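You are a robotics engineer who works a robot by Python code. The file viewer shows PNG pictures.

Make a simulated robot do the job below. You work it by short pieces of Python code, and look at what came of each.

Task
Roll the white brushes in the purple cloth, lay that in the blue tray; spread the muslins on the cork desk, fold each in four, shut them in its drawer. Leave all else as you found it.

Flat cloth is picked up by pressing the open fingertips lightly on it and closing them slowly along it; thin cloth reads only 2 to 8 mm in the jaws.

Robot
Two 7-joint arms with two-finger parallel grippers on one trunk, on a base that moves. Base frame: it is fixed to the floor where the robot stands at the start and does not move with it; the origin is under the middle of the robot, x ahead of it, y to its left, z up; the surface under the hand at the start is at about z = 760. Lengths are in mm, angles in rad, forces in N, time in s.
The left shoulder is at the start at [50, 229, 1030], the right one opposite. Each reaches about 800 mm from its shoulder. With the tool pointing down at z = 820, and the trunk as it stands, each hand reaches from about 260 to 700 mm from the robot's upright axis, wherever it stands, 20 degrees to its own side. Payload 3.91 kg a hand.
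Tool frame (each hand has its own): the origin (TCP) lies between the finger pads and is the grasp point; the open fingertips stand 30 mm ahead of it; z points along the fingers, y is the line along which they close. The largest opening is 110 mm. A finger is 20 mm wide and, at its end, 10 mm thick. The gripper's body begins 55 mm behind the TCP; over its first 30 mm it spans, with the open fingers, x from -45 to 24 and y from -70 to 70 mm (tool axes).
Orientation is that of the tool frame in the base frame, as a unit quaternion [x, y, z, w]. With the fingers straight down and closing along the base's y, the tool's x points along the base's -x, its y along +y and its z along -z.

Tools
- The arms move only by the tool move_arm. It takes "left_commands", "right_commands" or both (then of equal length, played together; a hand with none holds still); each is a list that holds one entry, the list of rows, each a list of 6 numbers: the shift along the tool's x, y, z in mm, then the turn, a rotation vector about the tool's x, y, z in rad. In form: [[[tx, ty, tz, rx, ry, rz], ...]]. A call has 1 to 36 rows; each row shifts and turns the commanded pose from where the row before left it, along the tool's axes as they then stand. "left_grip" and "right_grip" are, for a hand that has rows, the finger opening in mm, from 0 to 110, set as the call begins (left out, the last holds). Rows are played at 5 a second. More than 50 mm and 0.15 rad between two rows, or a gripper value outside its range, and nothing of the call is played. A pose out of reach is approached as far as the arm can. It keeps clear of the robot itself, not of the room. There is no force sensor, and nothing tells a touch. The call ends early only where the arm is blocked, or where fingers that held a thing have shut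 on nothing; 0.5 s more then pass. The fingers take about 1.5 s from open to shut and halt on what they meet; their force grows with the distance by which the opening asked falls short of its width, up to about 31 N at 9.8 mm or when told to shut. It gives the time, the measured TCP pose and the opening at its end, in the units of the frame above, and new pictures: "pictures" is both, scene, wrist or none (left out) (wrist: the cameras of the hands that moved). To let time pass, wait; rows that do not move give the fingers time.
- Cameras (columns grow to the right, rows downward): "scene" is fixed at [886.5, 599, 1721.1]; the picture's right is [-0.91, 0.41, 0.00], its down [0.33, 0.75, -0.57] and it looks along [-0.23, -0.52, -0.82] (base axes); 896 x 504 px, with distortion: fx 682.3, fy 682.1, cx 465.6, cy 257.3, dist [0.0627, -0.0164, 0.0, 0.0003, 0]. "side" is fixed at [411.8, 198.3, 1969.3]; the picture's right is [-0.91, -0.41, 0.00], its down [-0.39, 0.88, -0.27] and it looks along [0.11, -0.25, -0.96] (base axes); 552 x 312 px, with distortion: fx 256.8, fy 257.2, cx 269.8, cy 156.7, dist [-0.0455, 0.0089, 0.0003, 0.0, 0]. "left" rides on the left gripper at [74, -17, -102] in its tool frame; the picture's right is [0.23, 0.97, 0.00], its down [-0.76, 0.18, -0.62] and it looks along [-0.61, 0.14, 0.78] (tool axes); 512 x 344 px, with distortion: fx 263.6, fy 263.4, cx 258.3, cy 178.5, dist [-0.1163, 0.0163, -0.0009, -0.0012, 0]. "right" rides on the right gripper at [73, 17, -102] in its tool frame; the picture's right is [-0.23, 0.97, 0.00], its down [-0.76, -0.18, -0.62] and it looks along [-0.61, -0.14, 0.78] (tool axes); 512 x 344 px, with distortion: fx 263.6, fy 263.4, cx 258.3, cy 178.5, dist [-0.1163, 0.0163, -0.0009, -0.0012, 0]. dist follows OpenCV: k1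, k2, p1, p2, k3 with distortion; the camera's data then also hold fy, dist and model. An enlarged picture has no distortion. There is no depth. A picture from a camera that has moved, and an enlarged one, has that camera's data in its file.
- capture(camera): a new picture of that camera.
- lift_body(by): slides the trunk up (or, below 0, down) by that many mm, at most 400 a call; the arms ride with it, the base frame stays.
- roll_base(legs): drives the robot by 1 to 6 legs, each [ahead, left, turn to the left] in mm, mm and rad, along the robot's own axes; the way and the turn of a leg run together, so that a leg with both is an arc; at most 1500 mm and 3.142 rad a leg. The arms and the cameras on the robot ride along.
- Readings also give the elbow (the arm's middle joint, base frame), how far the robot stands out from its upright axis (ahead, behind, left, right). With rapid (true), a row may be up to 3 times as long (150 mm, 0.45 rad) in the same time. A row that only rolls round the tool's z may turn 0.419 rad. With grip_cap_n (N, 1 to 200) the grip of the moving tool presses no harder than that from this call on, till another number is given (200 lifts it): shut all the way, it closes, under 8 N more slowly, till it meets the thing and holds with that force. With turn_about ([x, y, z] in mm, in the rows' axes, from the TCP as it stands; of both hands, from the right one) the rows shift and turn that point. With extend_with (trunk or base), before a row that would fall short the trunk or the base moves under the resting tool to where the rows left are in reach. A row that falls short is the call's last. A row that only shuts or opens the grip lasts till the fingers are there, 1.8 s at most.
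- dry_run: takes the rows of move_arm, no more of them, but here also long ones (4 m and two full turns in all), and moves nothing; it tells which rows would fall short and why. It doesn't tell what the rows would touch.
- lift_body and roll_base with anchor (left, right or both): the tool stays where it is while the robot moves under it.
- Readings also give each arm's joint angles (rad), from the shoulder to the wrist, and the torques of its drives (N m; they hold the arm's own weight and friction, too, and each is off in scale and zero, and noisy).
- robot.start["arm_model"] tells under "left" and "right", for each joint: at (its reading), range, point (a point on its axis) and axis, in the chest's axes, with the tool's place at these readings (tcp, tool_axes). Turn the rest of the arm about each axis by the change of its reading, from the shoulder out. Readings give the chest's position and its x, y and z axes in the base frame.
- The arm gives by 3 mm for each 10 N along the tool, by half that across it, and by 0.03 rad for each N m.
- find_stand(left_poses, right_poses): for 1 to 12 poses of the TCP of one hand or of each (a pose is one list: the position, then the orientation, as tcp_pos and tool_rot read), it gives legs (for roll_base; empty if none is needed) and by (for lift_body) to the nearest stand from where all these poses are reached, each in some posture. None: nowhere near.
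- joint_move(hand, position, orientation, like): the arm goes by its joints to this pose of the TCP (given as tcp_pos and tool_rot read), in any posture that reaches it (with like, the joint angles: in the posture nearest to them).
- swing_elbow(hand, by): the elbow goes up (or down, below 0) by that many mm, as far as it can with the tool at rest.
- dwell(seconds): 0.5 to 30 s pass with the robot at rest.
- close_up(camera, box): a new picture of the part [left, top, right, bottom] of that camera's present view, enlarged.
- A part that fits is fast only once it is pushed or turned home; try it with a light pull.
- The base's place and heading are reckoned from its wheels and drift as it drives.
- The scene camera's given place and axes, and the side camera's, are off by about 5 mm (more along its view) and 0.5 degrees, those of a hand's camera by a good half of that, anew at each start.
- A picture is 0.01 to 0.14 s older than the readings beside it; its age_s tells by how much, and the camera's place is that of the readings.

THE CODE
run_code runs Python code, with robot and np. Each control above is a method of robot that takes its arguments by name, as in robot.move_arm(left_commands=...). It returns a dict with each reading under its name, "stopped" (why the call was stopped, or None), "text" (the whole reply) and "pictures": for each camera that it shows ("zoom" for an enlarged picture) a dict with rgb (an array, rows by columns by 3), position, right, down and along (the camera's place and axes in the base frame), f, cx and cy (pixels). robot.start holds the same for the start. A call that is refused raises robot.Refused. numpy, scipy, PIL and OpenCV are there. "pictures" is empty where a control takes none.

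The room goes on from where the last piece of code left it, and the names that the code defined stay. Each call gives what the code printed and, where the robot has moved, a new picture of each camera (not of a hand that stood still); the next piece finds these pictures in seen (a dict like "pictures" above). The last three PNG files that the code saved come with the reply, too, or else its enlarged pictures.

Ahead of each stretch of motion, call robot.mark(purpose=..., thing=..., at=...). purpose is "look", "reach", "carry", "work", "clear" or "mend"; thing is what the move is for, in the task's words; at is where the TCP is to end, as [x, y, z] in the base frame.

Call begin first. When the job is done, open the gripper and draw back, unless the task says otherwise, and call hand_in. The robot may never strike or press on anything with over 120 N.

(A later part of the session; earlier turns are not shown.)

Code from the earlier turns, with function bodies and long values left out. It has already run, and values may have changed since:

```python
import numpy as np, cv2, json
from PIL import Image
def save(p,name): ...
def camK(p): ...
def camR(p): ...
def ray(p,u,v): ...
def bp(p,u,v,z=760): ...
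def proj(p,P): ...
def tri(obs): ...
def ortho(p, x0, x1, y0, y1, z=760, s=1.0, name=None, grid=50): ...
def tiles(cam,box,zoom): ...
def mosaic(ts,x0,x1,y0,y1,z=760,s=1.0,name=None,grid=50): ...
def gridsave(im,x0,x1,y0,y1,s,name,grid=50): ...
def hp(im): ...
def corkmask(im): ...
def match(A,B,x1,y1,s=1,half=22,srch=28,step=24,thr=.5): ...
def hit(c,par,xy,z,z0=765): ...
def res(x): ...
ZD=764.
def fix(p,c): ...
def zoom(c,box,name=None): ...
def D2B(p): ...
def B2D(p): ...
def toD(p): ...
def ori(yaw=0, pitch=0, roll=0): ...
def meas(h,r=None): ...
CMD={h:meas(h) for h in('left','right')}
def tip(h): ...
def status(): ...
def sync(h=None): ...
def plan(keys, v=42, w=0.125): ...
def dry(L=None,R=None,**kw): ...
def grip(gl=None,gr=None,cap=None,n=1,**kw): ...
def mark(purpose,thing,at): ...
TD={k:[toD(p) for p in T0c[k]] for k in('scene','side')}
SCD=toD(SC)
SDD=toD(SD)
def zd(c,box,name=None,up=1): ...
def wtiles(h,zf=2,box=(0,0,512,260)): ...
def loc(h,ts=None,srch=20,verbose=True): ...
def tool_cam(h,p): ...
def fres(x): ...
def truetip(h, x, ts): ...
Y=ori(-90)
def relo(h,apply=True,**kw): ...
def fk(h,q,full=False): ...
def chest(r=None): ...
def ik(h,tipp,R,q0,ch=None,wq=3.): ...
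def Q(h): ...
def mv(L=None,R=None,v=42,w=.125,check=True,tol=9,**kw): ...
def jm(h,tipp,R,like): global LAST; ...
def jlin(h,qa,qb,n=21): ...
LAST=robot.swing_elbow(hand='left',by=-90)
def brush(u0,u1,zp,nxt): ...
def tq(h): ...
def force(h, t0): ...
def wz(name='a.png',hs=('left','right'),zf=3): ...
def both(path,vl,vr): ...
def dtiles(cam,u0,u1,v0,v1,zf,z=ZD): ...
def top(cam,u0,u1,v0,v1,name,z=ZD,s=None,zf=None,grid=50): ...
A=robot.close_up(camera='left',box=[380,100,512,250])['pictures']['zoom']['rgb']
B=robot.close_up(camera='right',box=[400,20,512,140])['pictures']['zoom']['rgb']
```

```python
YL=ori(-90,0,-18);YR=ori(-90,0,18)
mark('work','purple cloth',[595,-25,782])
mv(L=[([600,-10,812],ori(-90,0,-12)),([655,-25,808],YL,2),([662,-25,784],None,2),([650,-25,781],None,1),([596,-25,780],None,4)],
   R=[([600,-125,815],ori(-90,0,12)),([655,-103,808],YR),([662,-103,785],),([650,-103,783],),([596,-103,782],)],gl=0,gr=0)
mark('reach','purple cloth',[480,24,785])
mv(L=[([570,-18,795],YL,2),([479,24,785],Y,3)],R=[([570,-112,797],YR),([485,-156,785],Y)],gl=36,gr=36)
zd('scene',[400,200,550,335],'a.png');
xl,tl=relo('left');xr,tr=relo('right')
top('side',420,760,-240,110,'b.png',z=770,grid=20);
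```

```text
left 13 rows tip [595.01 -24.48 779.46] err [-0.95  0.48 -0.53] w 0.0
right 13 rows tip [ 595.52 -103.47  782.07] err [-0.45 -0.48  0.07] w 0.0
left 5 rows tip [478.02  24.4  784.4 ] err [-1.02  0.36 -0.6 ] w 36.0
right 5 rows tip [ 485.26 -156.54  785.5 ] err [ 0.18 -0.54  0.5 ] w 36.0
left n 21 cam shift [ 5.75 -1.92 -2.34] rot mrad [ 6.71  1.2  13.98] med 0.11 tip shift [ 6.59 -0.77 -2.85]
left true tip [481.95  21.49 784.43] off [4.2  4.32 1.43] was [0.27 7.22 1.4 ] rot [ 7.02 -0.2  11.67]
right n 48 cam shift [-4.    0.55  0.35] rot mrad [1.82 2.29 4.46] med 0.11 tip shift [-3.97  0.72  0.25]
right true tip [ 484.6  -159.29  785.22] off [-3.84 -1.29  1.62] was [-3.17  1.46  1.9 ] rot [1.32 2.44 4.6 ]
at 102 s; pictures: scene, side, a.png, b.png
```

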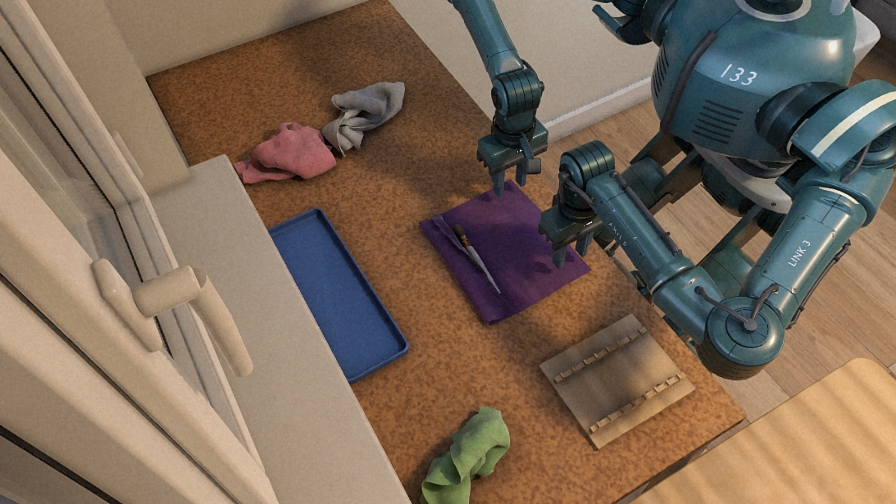

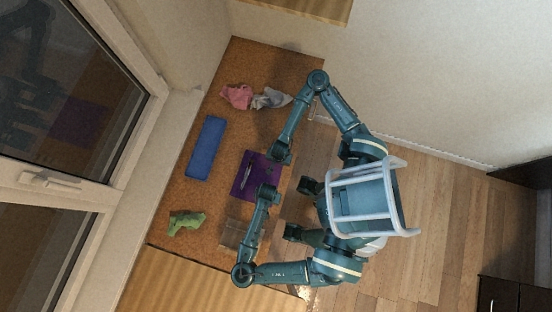

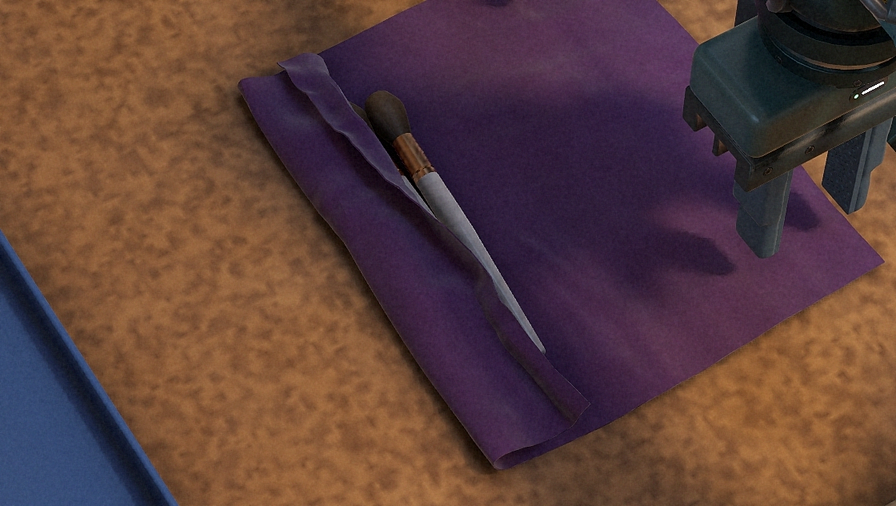

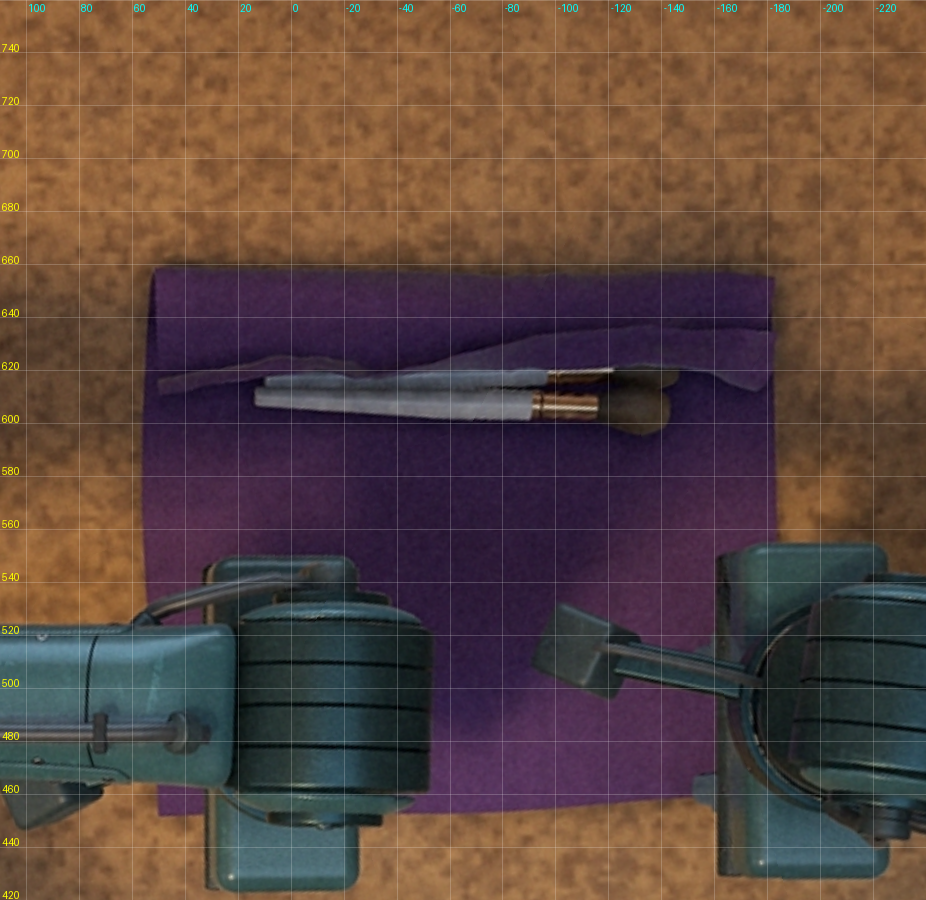

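```python
def press(pl,pr,Rl=None,Rr=None,z=760.,pre=768,gl=None,gr=None):
    # down onto the cloth till each hand presses lightly
    hs=[h for h,p in(('left',pl),('right',pr)) if p is not None];P={'left':pl,'right':pr};RR={'left':Rl,'right':Rr}
    Z={h:z for h in hs}
    def go(first):
        k={h:([([*P[h][:2],pre],RR[h],2)] if first else [])+[([*P[h][:2],Z[h]],RR[h],2 if first else 1)] for h in hs}
        mv(L=k.get('left'),R=k.get('right'),gl=gl,gr=gr,quiet=True)
    go(True)
    for i in range(4):
        e={h:(meas(h)[0]-CMD[h][0])[2] for h in hs};print({h:(round(Z[h],1),round(e[h],1)) for h in hs})
        todo=[h for h in hs if e[h]<1.2]
        if not todo:break
        for h in todo:Z[h]-=1.5
        go(False)
mark('reach','purple cloth',[466,24,762])
press([466.5,24],[472,-156],Y,Y,gl=28,gr=28)
wz('b.png')
mark('work','purple cloth',[466,24,762])
grip(gl=0,gr=0,cap=6);wz()
```

```text
{'left': (760.0, np.float64(2.4)), 'right': (760.0, np.float64(1.7))}
left 1 rows tip [467.64  23.29 762.74] err [ 0.71 -0.77  2.73] w 6.9
right 1 rows tip [ 472.38 -156.02  761.62] err [ 0.29 -0.19  1.62] w 7.9
at 105 s; pictures: scene, right, left, side, b.png, a.png
```

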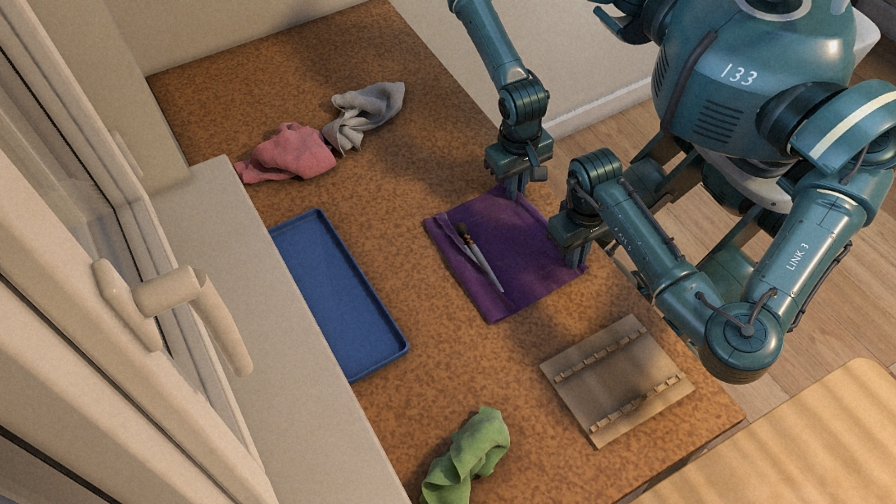

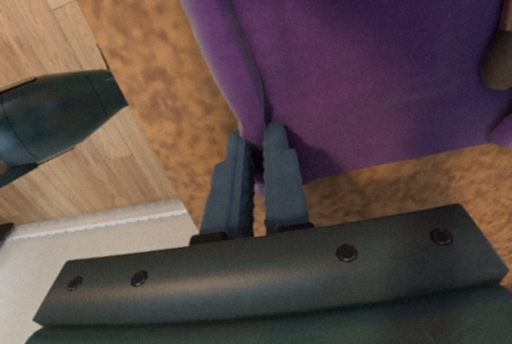

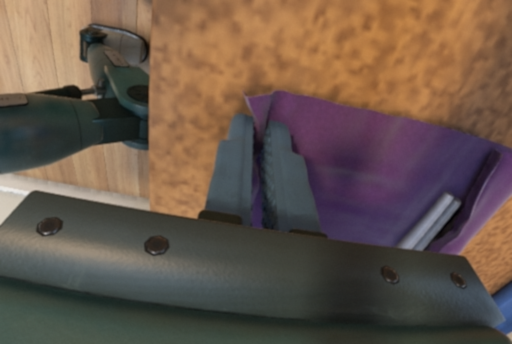

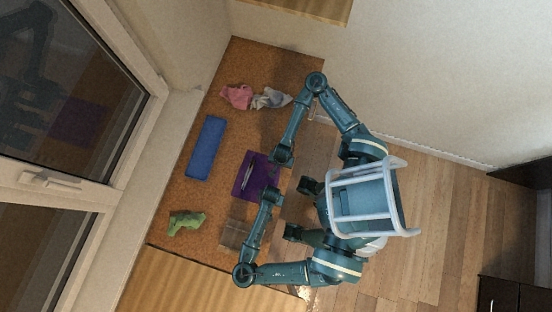

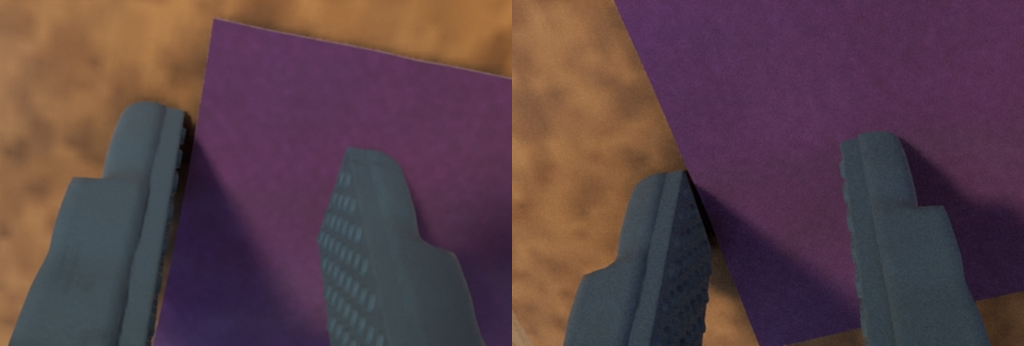

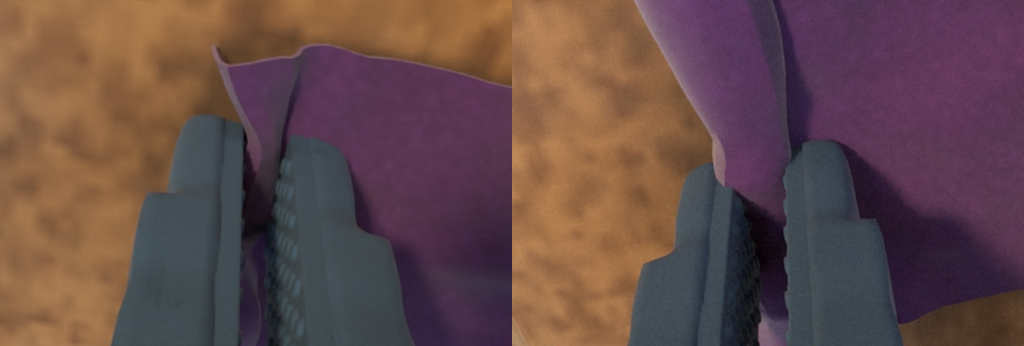

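```python
mark('work','purple cloth',[690,24,770])
mv(L=[([467.5,24,763],Y,3)],R=[([472,-156,762.5],Y)],gl=0,gr=0,cap=12)
assert LAST['left_gripper_width']>.5 and LAST['right_gripper_width']>.5
mv(**both([(485,800,0,2),(525,852,0,2),(585,876,0,2),(645,860,-4,2),(686,812,-8,3),(697,778,-10,3)],24,-156))
status();wz(zf=1.6)
top('scene',520,800,-240,110,'b.png',z=772,grid=20);
```

```text
left 3 rows tip [467.79  23.31 764.34] err [ 0.05 -0.51  1.33] w 2.3
right 3 rows tip [ 472.21 -155.62  762.72] err [0.26 0.42 0.22] w 2.0
left 14 rows tip [695.9   23.72 777.07] err [-1.23 -0.23 -0.91] w 2.0
right 14 rows tip [ 696.61 -155.76  777.58] err [-0.39  0.33 -0.42] w 2.0
left tip [695.9   23.72 777.07] meas-cmd [-1.23 -0.23 -0.91] rot err mrad [-1.78 -4.27 -1.11] w 2.0 elb [496. 211. 999.]
   q [1.47, 0.1, -1.48, 0.84, 1.56, -1.68, -0.81] tq [16.99, 0.63, 4.47, 0.79, -0.06, -0.37, 0.06]
right tip [ 696.61 -155.76  777.58] meas-cmd [-0.39  0.33 -0.42] rot err mrad [-2.7   0.02  1.8 ] w 2.0 elb [ 484. -309. 1035.]
   q [1.6, 0.23, -1.8, 0.88, -1.3, 1.56, -0.97] tq [20.39, 1.39, 6.88, -0.58, -0.1, 0.64, -0.26]
t 109.4 stopped None chest [ 133.21  -21.62 1029.7 ]
at 109 s; pictures: scene, right, left, side, a.png, b.png
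```

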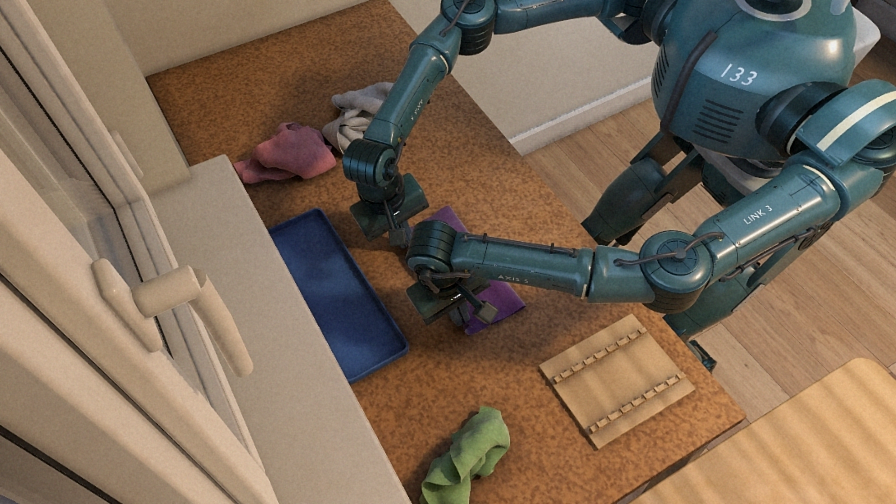

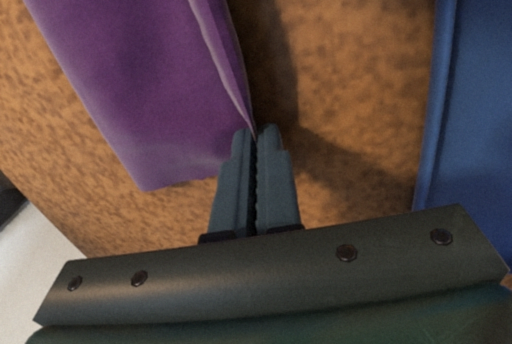

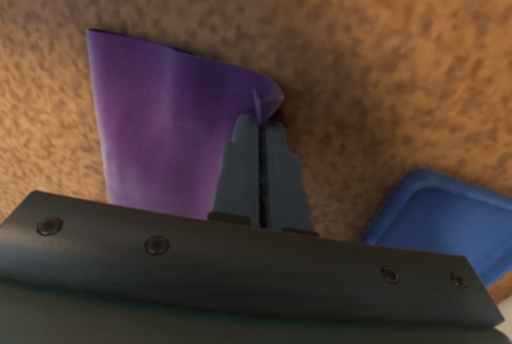

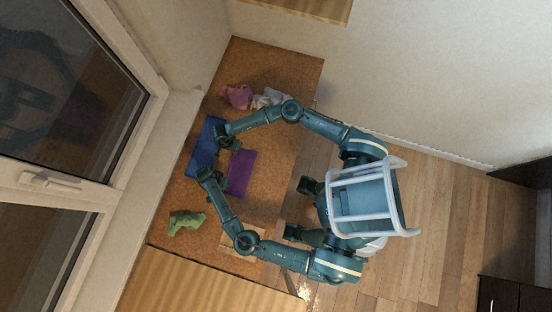

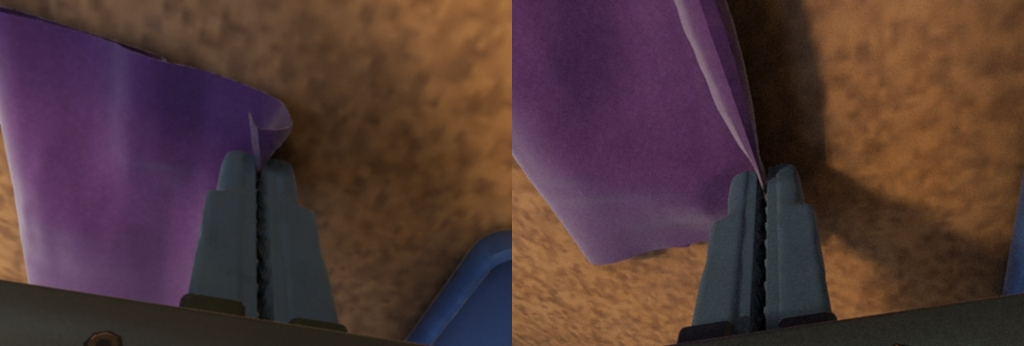

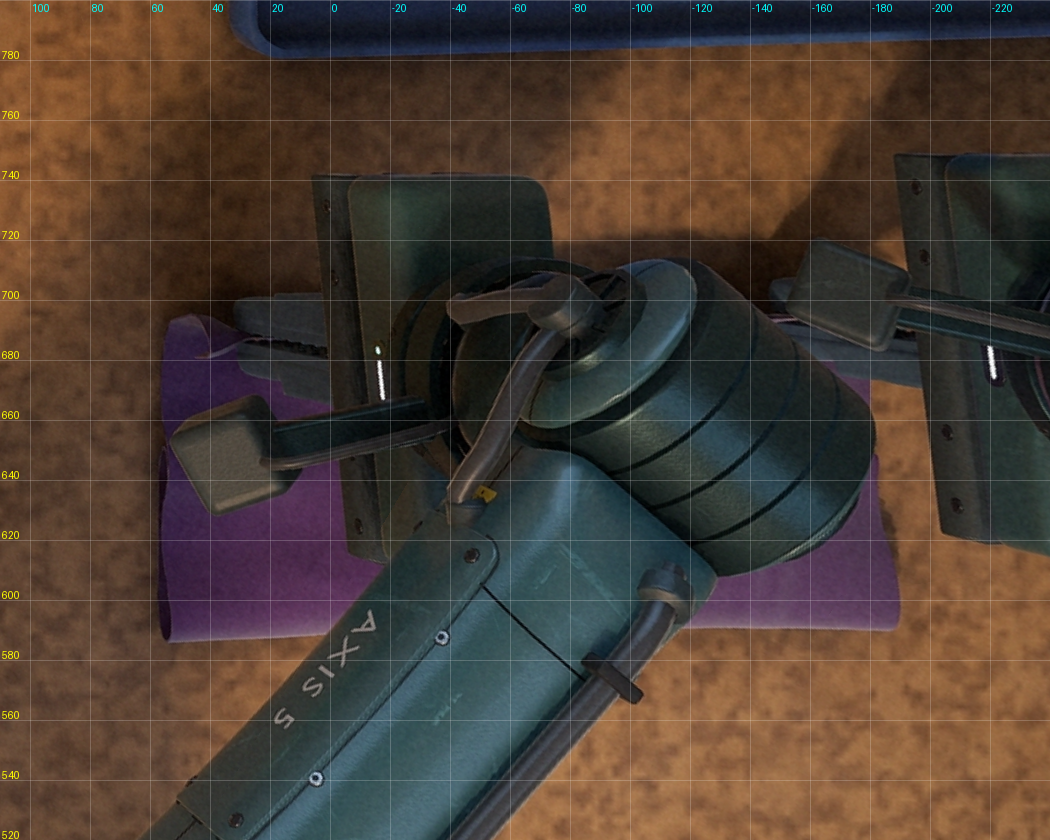

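```python
mark('work','purple cloth',[709,24,770])
mv(**both([(709,770,-6,3)],24,-156))
mark('clear','purple cloth',[735,24,800])
mv(**both([(716,769,-3,3),(738,771,3,2)],24,-156),gl=24,gr=24)
mark('reach','purple cloth',[622,-66,805])
mv(L=[([738,40,805],ori(-90,3),2),([690,150,850],Y),([660,200,870],Y)],R=[([736,-150,805],ori(-90,3)),([660,-95,818],Y),([622,-66,805],Y,2)],gl=40,gr=85)
xr,tr=relo('right')
top('scene',520,800,-240,110,'a.png',z=772,grid=20);zd('scene',[390,200,550,345],'b.png');
```

```text
left 3 rows tip [707.88  23.52 769.81] err [-1.03 -0.58 -0.2 ] w 2.0
right 3 rows tip [ 709.24 -155.52  770.  ] err [ 0.37  0.43 -0.01] w 2.0
left 5 rows tip [737.7   24.03 770.88] err [-0.3  -0.01 -0.12] w 24.1
right 5 rows tip [ 738.43 -156.14  771.26] err [ 0.47 -0.14  0.26] w 24.1
left 8 rows tip [659.43 200.   870.33] err [-0.75 -0.07  0.33] w 40.3
right 8 rows tip [621.91 -65.63 805.02] err [-0.09  0.46  0.02] w 85.1
right n 29 cam shift [-3.86  2.41  0.19] rot mrad [-0.68  5.65  3.03] med 0.11 tip shift [-4.39  2.26  0.33]
right true tip [621.51 -64.07 805.12] off [-4.24  0.26  1.72] was [-3.84 -1.29  1.62] rot [-1.18  5.8   3.18]
at 115 s; pictures: scene, right, left, side, a.png, b.png
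```

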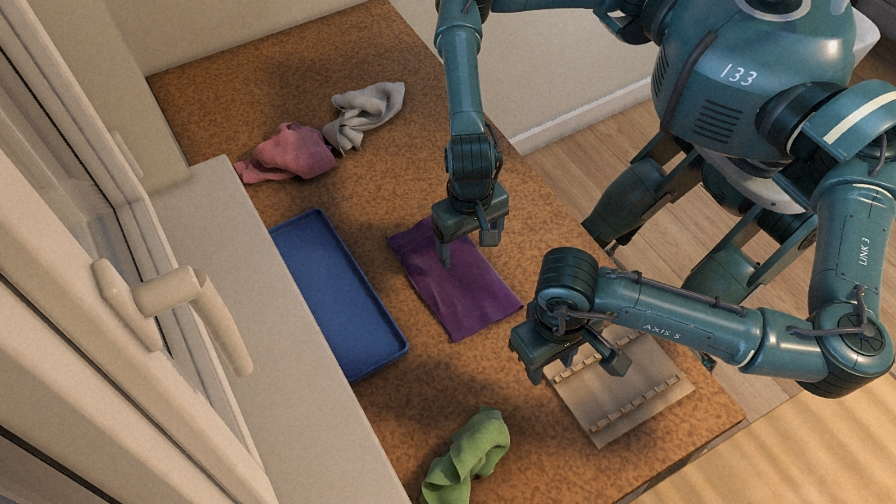

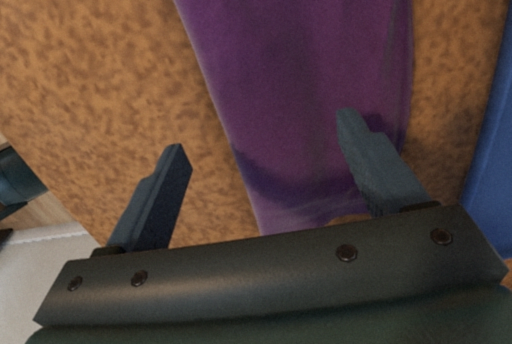

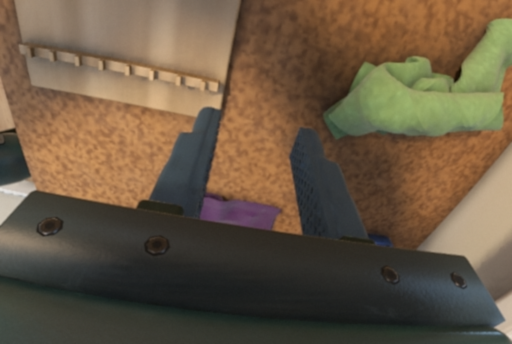

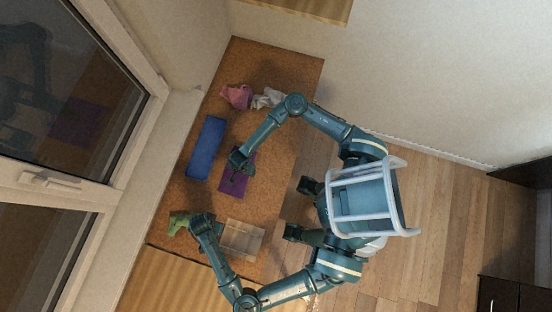

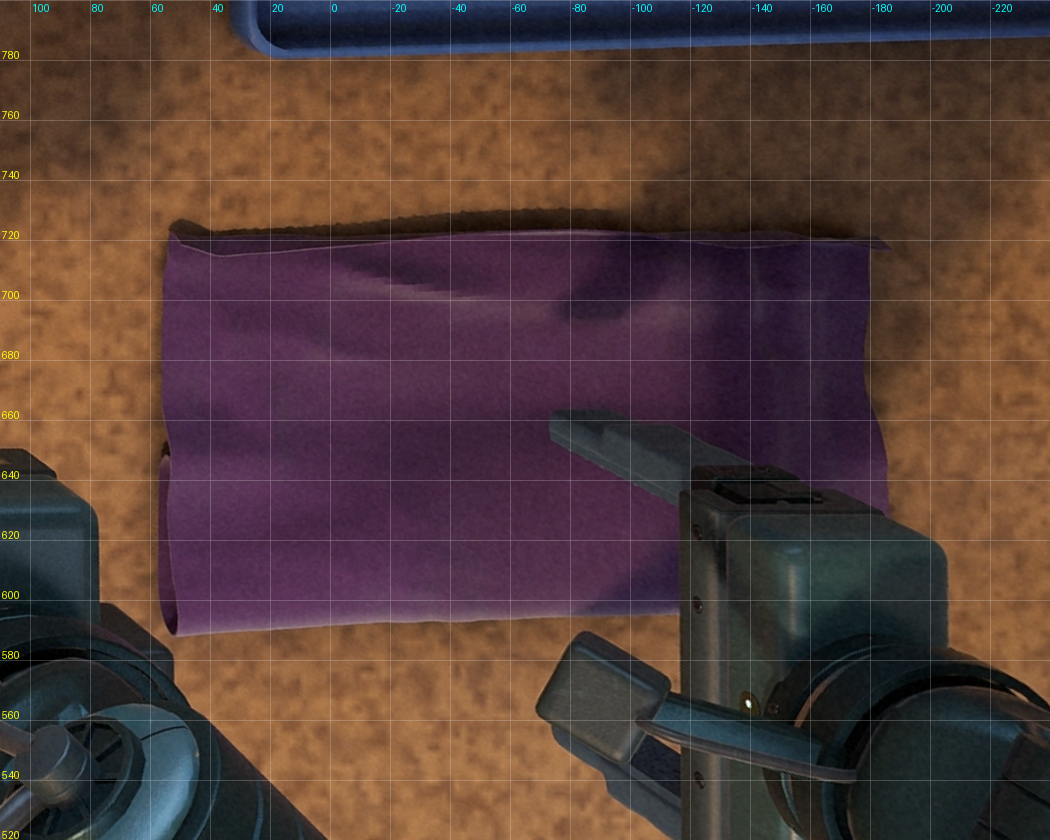

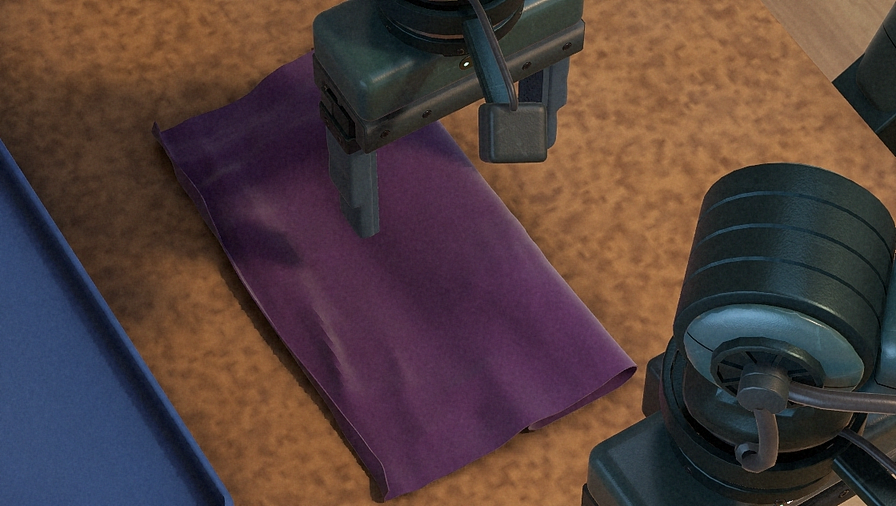

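```python
mark('reach','purple cloth',[623,-68,765])
mv(R=[([623,-68,775],Y,3),([623,-68,764.5],None,2)])
grip(gr=0,cap=22)
status();wz(hs=('right',),zf=1.3);zd('scene',[390,200,550,345],'b.png');
```

```text
right 5 rows tip [622.68 -67.93 764.92] err [-0.32  0.16  0.42] w 85.1
STOPPED time_s: 117.9
left_tcp_pos: [628.9, 268.3, 898.8]
left_tool_rot: [0.666, 0.746, 0.003, 0.001]
left_gripper_width: 40.3
left_joint angles: [1.585, 0.728, -1.405, 1.515, 1.567, -1.745, -0.768]
left_joint torques: [14.07, -0.22, 6.52, 0.11, 0.02, -0.05, 0.0]
left_elbow: [387.8, 440.0, 1036.0]
right_tcp_pos: [630.9, 3.3, 793.0]
right_tool_rot: [0.666, 0.746, 0.0, -0.001]
right_gripper_width: 27.1
right_joint angles: [1.667, 0.271, -1.859, 1.431, -1.436, 1.326, -0.459]
right_joint torques: [18.26, 0.88, 8.44, 0.57, -0.04, 0.18, -0.2]
right_elbow: [514.1, -264.9, 1052.9]
right joints allow a turn about the tool's z of: [3.491, -2.443]
trunk travel left (down, up): [-250.0, 253.0]
robot x, y, heading: [136.4, -8.4, 0.099]
stands out: [580.0, 300.0, 490.0, 360.0]
chest position: [134.8, -6.5, 1029.6]
chest axes: [[0.9954, 0.0954, 0.0], [-0.0954, 0.9954, 0.0], [0.0, 0.0, 1.0]]
stopped in row 1 (right hand): the held thing left the tool; the commanded pose is now the measured one
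Traceback (most recent call last):
  File "code44", line 4, in <module>
    grip(gr=0,cap=22)
    ~~~~^^^^^^^^^^^^^
  File "code10", line 83, in grip
    return mv(L=[(None,None,n)] if gl is not None else None,R=[(None,None,n)] if gr is not None else None,gl=gl,gr=gr,cap=cap,**kw)
  File "code16", line 11, in mv
    _mv(L,R,v=v,w=w,**kw)
    ~~~^^^^^^^^^^^^^^^^^^
  File "code10", line 77, in mv
    print('STOPPED',LAST['text']);sync();raise RuntimeError('stopped')
                                         ^^^^^^^^^^^^^^^^^^^^^^^^^^^^^
RuntimeError: stopped
at 118 s; pictures: scene, right, side
```

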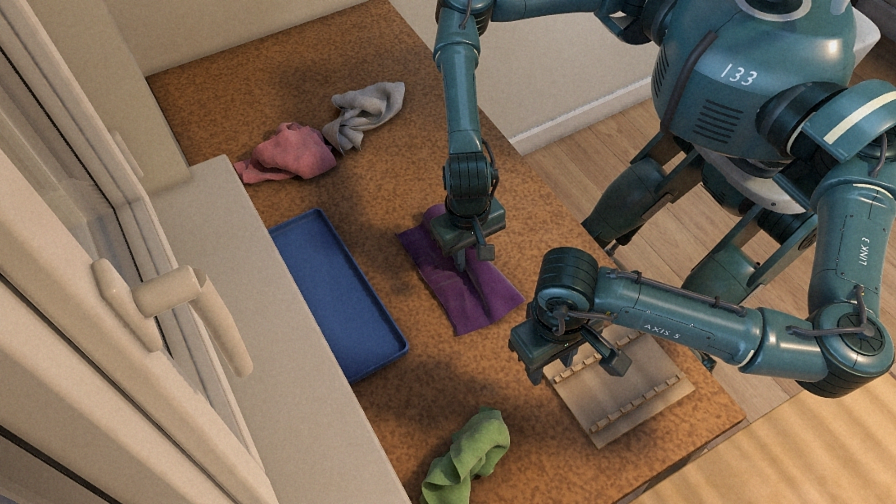

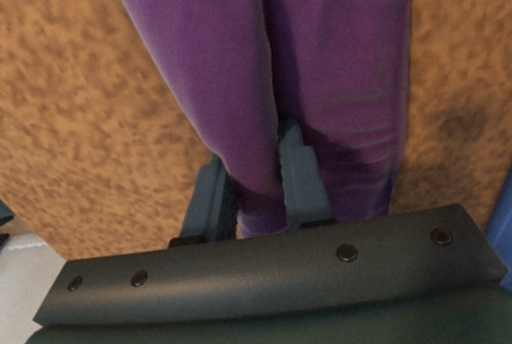

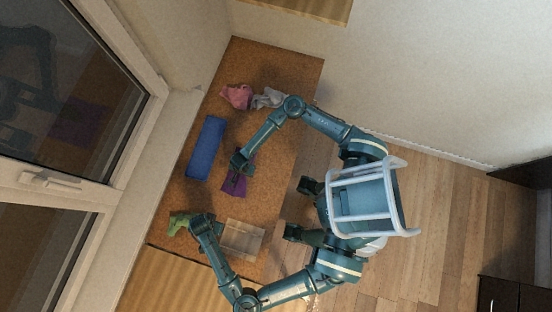

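```python
wz(hs=('right',),zf=1.3);zd('scene',[390,200,550,345],'b.png');top('side',540,780,-240,110,'c.png',z=775,grid=20);
```

```text
at 119 s; pictures: a.png, b.png, c.png
```

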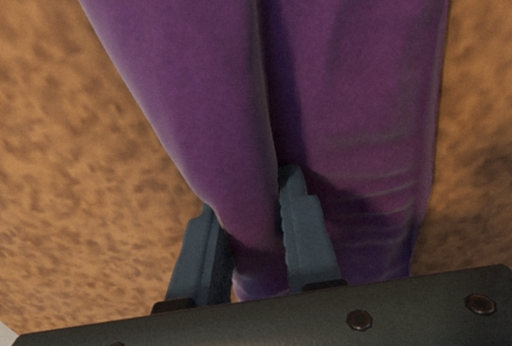

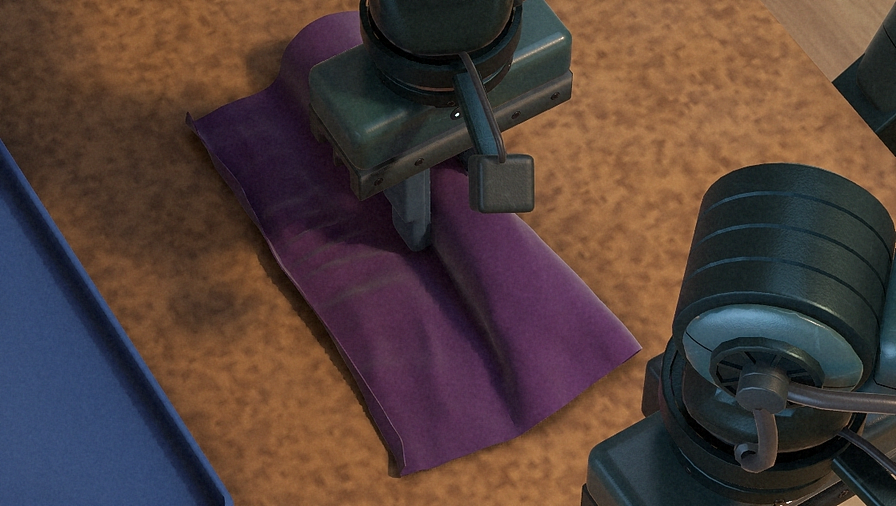

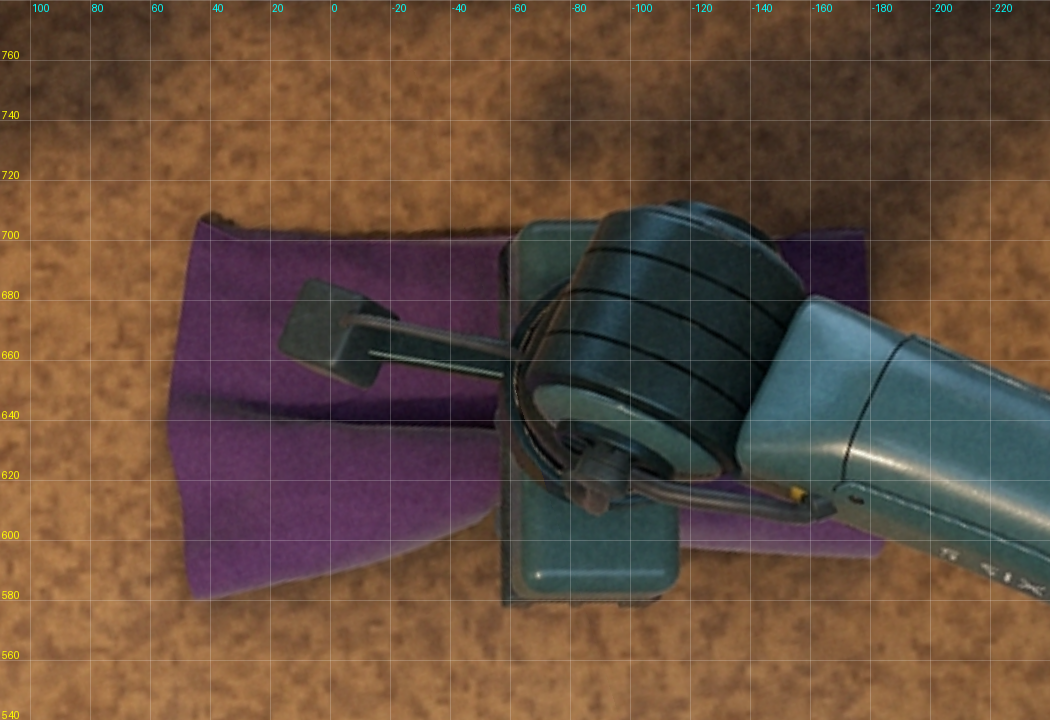

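```python
A=mosaic(TD['scene'],760,930,-330,60,z=782,s=2.8);B=mosaic(TD['side'],760,930,-330,60,z=782,s=2.8)
gridsave(A,760,930,-330,60,2.8,'a.png',20);gridsave(B,760,930,-330,60,2.8,'b.png',20)
```

```text
at 119 s; pictures: a.png, b.png
```

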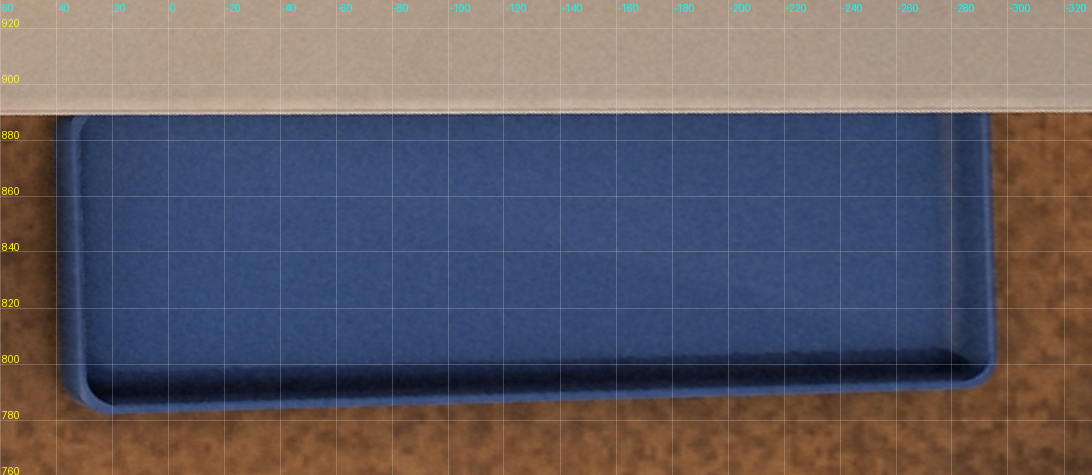

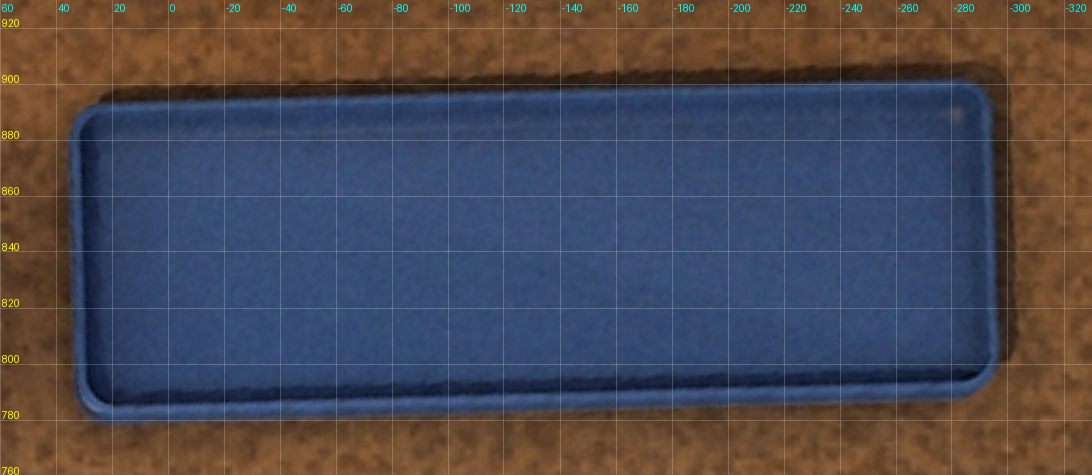

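```python
mark('carry','purple cloth',[780,-131,868])
mv(R=[([630,-70,800],Y,3),([680,-95,860],ori(-89,0),3),([790,-131,866],ori(-88.4,12),5)],v=30)
status();wz(hs=('right',),zf=1.2);zd('scene',[240,190,460,390],'b.png');top('side',700,940,-330,60,'c.png',z=840,grid=20);
```

```text
right 11 rows tip [ 790.77 -131.83  866.08] err [ 0.72 -0.77  0.07] w 22.4
left tip [659.6  199.78 870.33] meas-cmd [0.  0.  0.1] rot err mrad [0. 0. 0.] w 40.3 elb [ 435.  393. 1037.]
   q [1.59, 0.73, -1.41, 1.51, 1.57, -1.75, -0.77] tq [13.68, -0.23, 6.48, 0.22, 0.03, -0.04, 0.0]
right tip [ 790.77 -131.83  866.08] meas-cmd [ 0.72 -0.77  0.07] rot err mrad [-1.88 -1.76 -0.68] w 22.4 elb [ 486. -277. 1075.]
   q [1.73, 0.13, -1.77, 0.73, -1.45, 1.4, -1.02] tq [20.41, 1.35, 6.64, -0.72, -0.12, -0.28, -0.32]
t 121.3 stopped None chest [ 133.1   -21.71 1029.6 ]
Traceback (most recent call last):
  File "code47", line 4, in <module>
    status();wz(hs=('right',),zf=1.2);zd('scene',[240,190,460,390],'b.png');top('side',700,940,-330,60,'c.png',z=840,grid=20);
             ~~^^^^^^^^^^^^^^^^^^^^^^
  File "code34", line 14, in wz
    ims.append(robot.close_up(camera=h,box=[int(258-w/2),int(cy-hh/2),int(258+w/2),int(cy+hh/2)])['pictures']['zoom']['rgb'])
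               ~~~~~~~~~~~~~~^^^^^^^^^^^^^^^^^^^^^^^^^^^^^^^^^^^^^^^^^^^^^^^^^^^^^^^^^^^^^^^^^^^^
Refused: -8 is not a number from 0 to 344
at 122 s; pictures: scene, right, side
```

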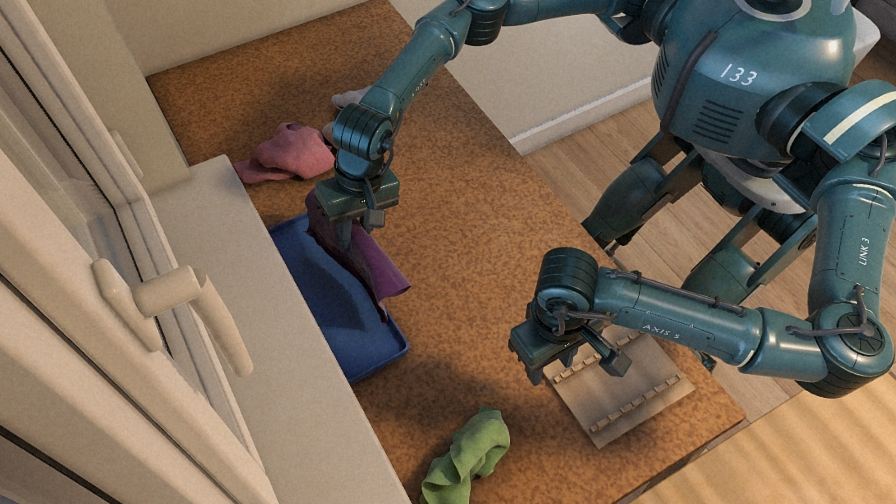

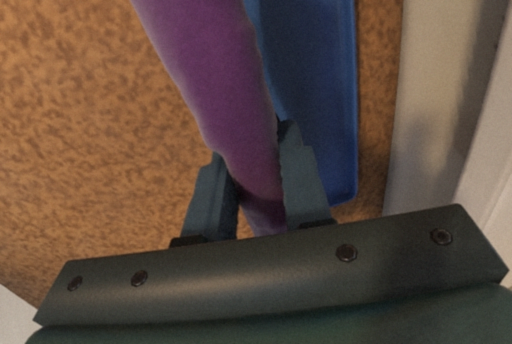

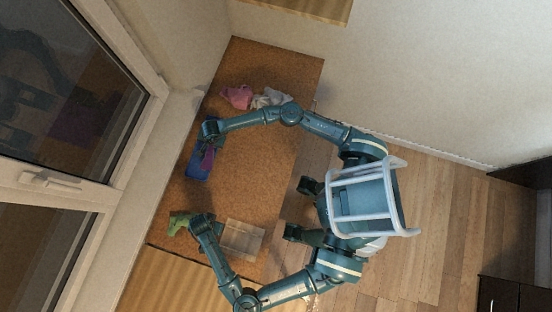

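```python
Za=zd('scene',[280,170,440,345],'b.png');Zb=zd('side',[170,115,250,190],'c.png',2)
PL=toD(robot.capture(camera='left')['pictures']['left'])
Image.fromarray(robot.close_up(camera='left',box=[330,170,490,280])['pictures']['zoom']['rgb']).save('a.png')
```

```text
at 124 s; pictures: b.png, c.png, a.png
```

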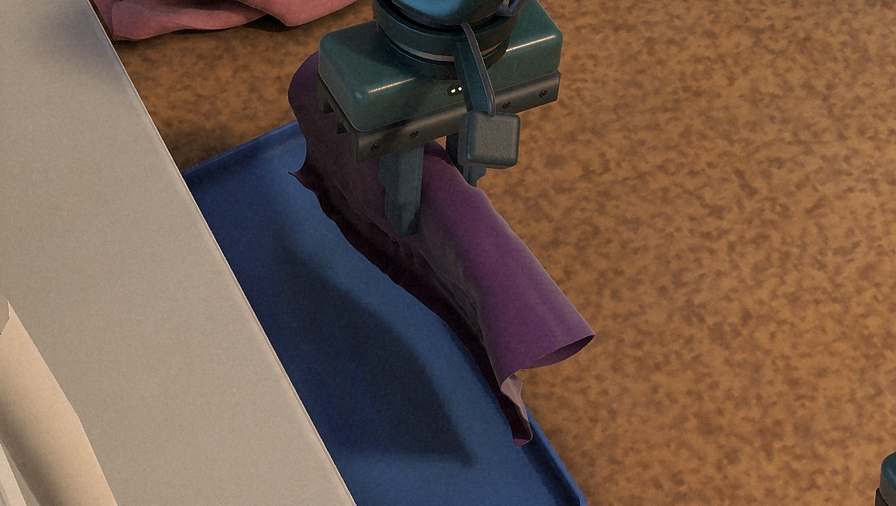

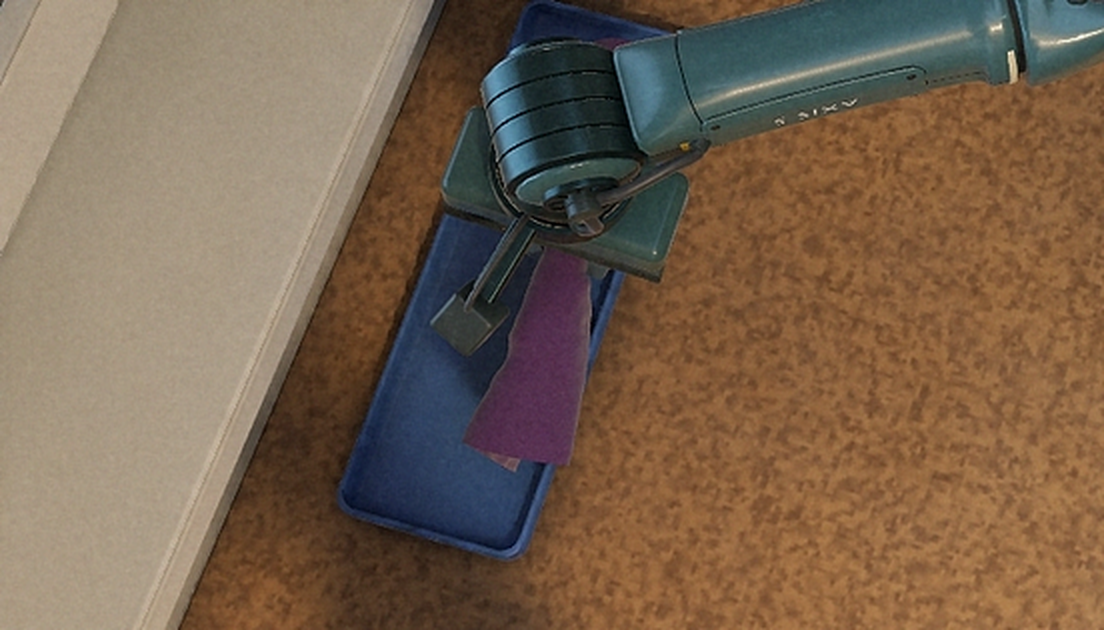

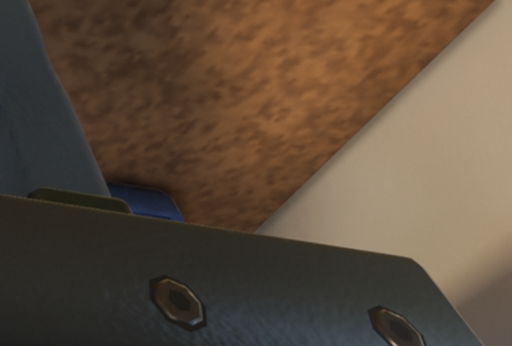

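```python
print('tail corner',tri([(Za,516,446),(Zb,502/2,468/2)]),tri([(Za,533,440),(Zb,517/2,471/2)]))
print('tube near',tri([(Za,596,336),(Zb,570/2,464/2)]))
print('tube far',tri([(Za,498,378),(Zb,465/2,442/2)]))
for z in(800,810,820):print(z,bp(Za,289,173,z),bp(Za,380,270,z))
Yt=lambda p:ori(-88.4,p)
dry(R=[([806,-131,850],Yt(16),2),([815,-131,822],Yt(20),2),([845,-131,795],Yt(28),3),([860,-131,778],Yt(34),3)])
```

```text
tail corner (array([802.61, -13.28, 802.33]), [array([1.6, 0.6]), array([-0.2, -0.7])]) (array([793.63, -13.56, 801.1 ]), [array([-0.2, -0.2]), array([0.2, 0.2])])
tube near (array([748.87, -16.95, 864.  ]), [array([-0.1, -0.1]), array([0.1, 0.1])])
tube far (array([803.93, -11.28, 875.37]), [array([3.8, 1.6]), array([-0.7, -1.7])])
800 [ 836.   -245.43  800.  ] [ 818.43 -155.66  800.  ]
810 [ 837.21 -237.44  810.  ] [ 819.83 -148.64  810.  ]
820 [ 838.42 -229.44  820.  ] [ 821.23 -141.62  820.  ]
10 rows: every row is in reach
at 124 s; pictures: scene, side
```

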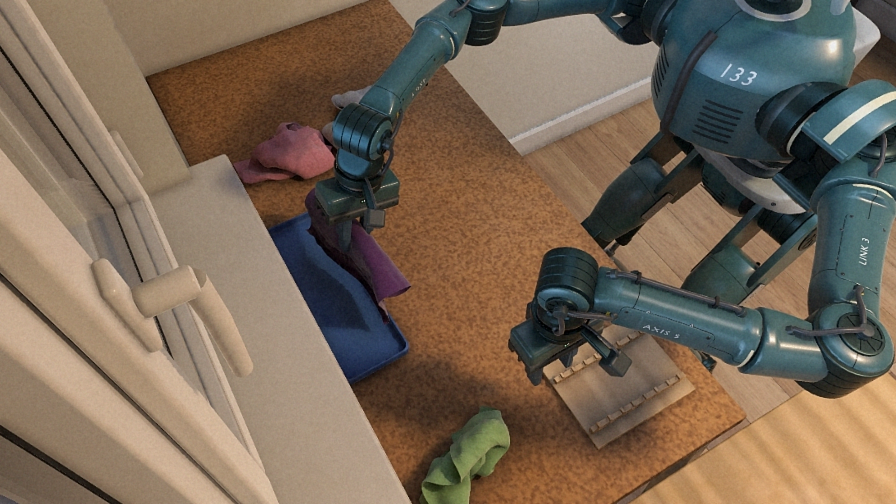

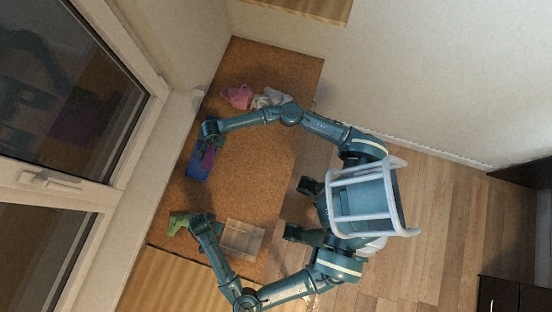

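```python
mark('carry','purple cloth',[860,-131,779])
mv(R=[([797,-131,838],Yt(15),2),([814,-131,817],Yt(20),2),([842,-131,796],Yt(28),3),([860,-131,779],Yt(34),3)])
status()
Za=zd('scene',[260,190,420,375],'b.png');Zb=zd('side',[170,115,250,190],'c.png',2);wz(hs=('right',),zf=1.3)
```

```text
right 10 rows tip [ 859.77 -130.57  780.51] err [-0.33  0.43  1.45] w 11.6
left tip [659.5  199.79 870.33] meas-cmd [-0.1   0.01  0.1 ] rot err mrad [0. 0. 0.] w 40.3 elb [ 435.  393. 1036.]
   q [1.58, 0.73, -1.41, 1.51, 1.57, -1.74, -0.77] tq [13.82, -0.15, 6.45, 0.2, 0.0, -0.03, 0.0]
right tip [ 859.77 -130.57  780.51] meas-cmd [-0.33  0.43  1.45] rot err mrad [ 0.48 -3.97 -0.61] w 11.6 elb [ 488. -282. 1024.]
   q [1.57, 0.14, -1.9, 0.79, -1.77, 0.88, -0.79] tq [19.64, 1.45, 6.37, -0.07, -0.13, -0.37, -0.24]
t 126.2 stopped None chest [ 133.   -21.7 1029.6]
at 126 s; pictures: scene, right, side, b.png, c.png, a.png
```

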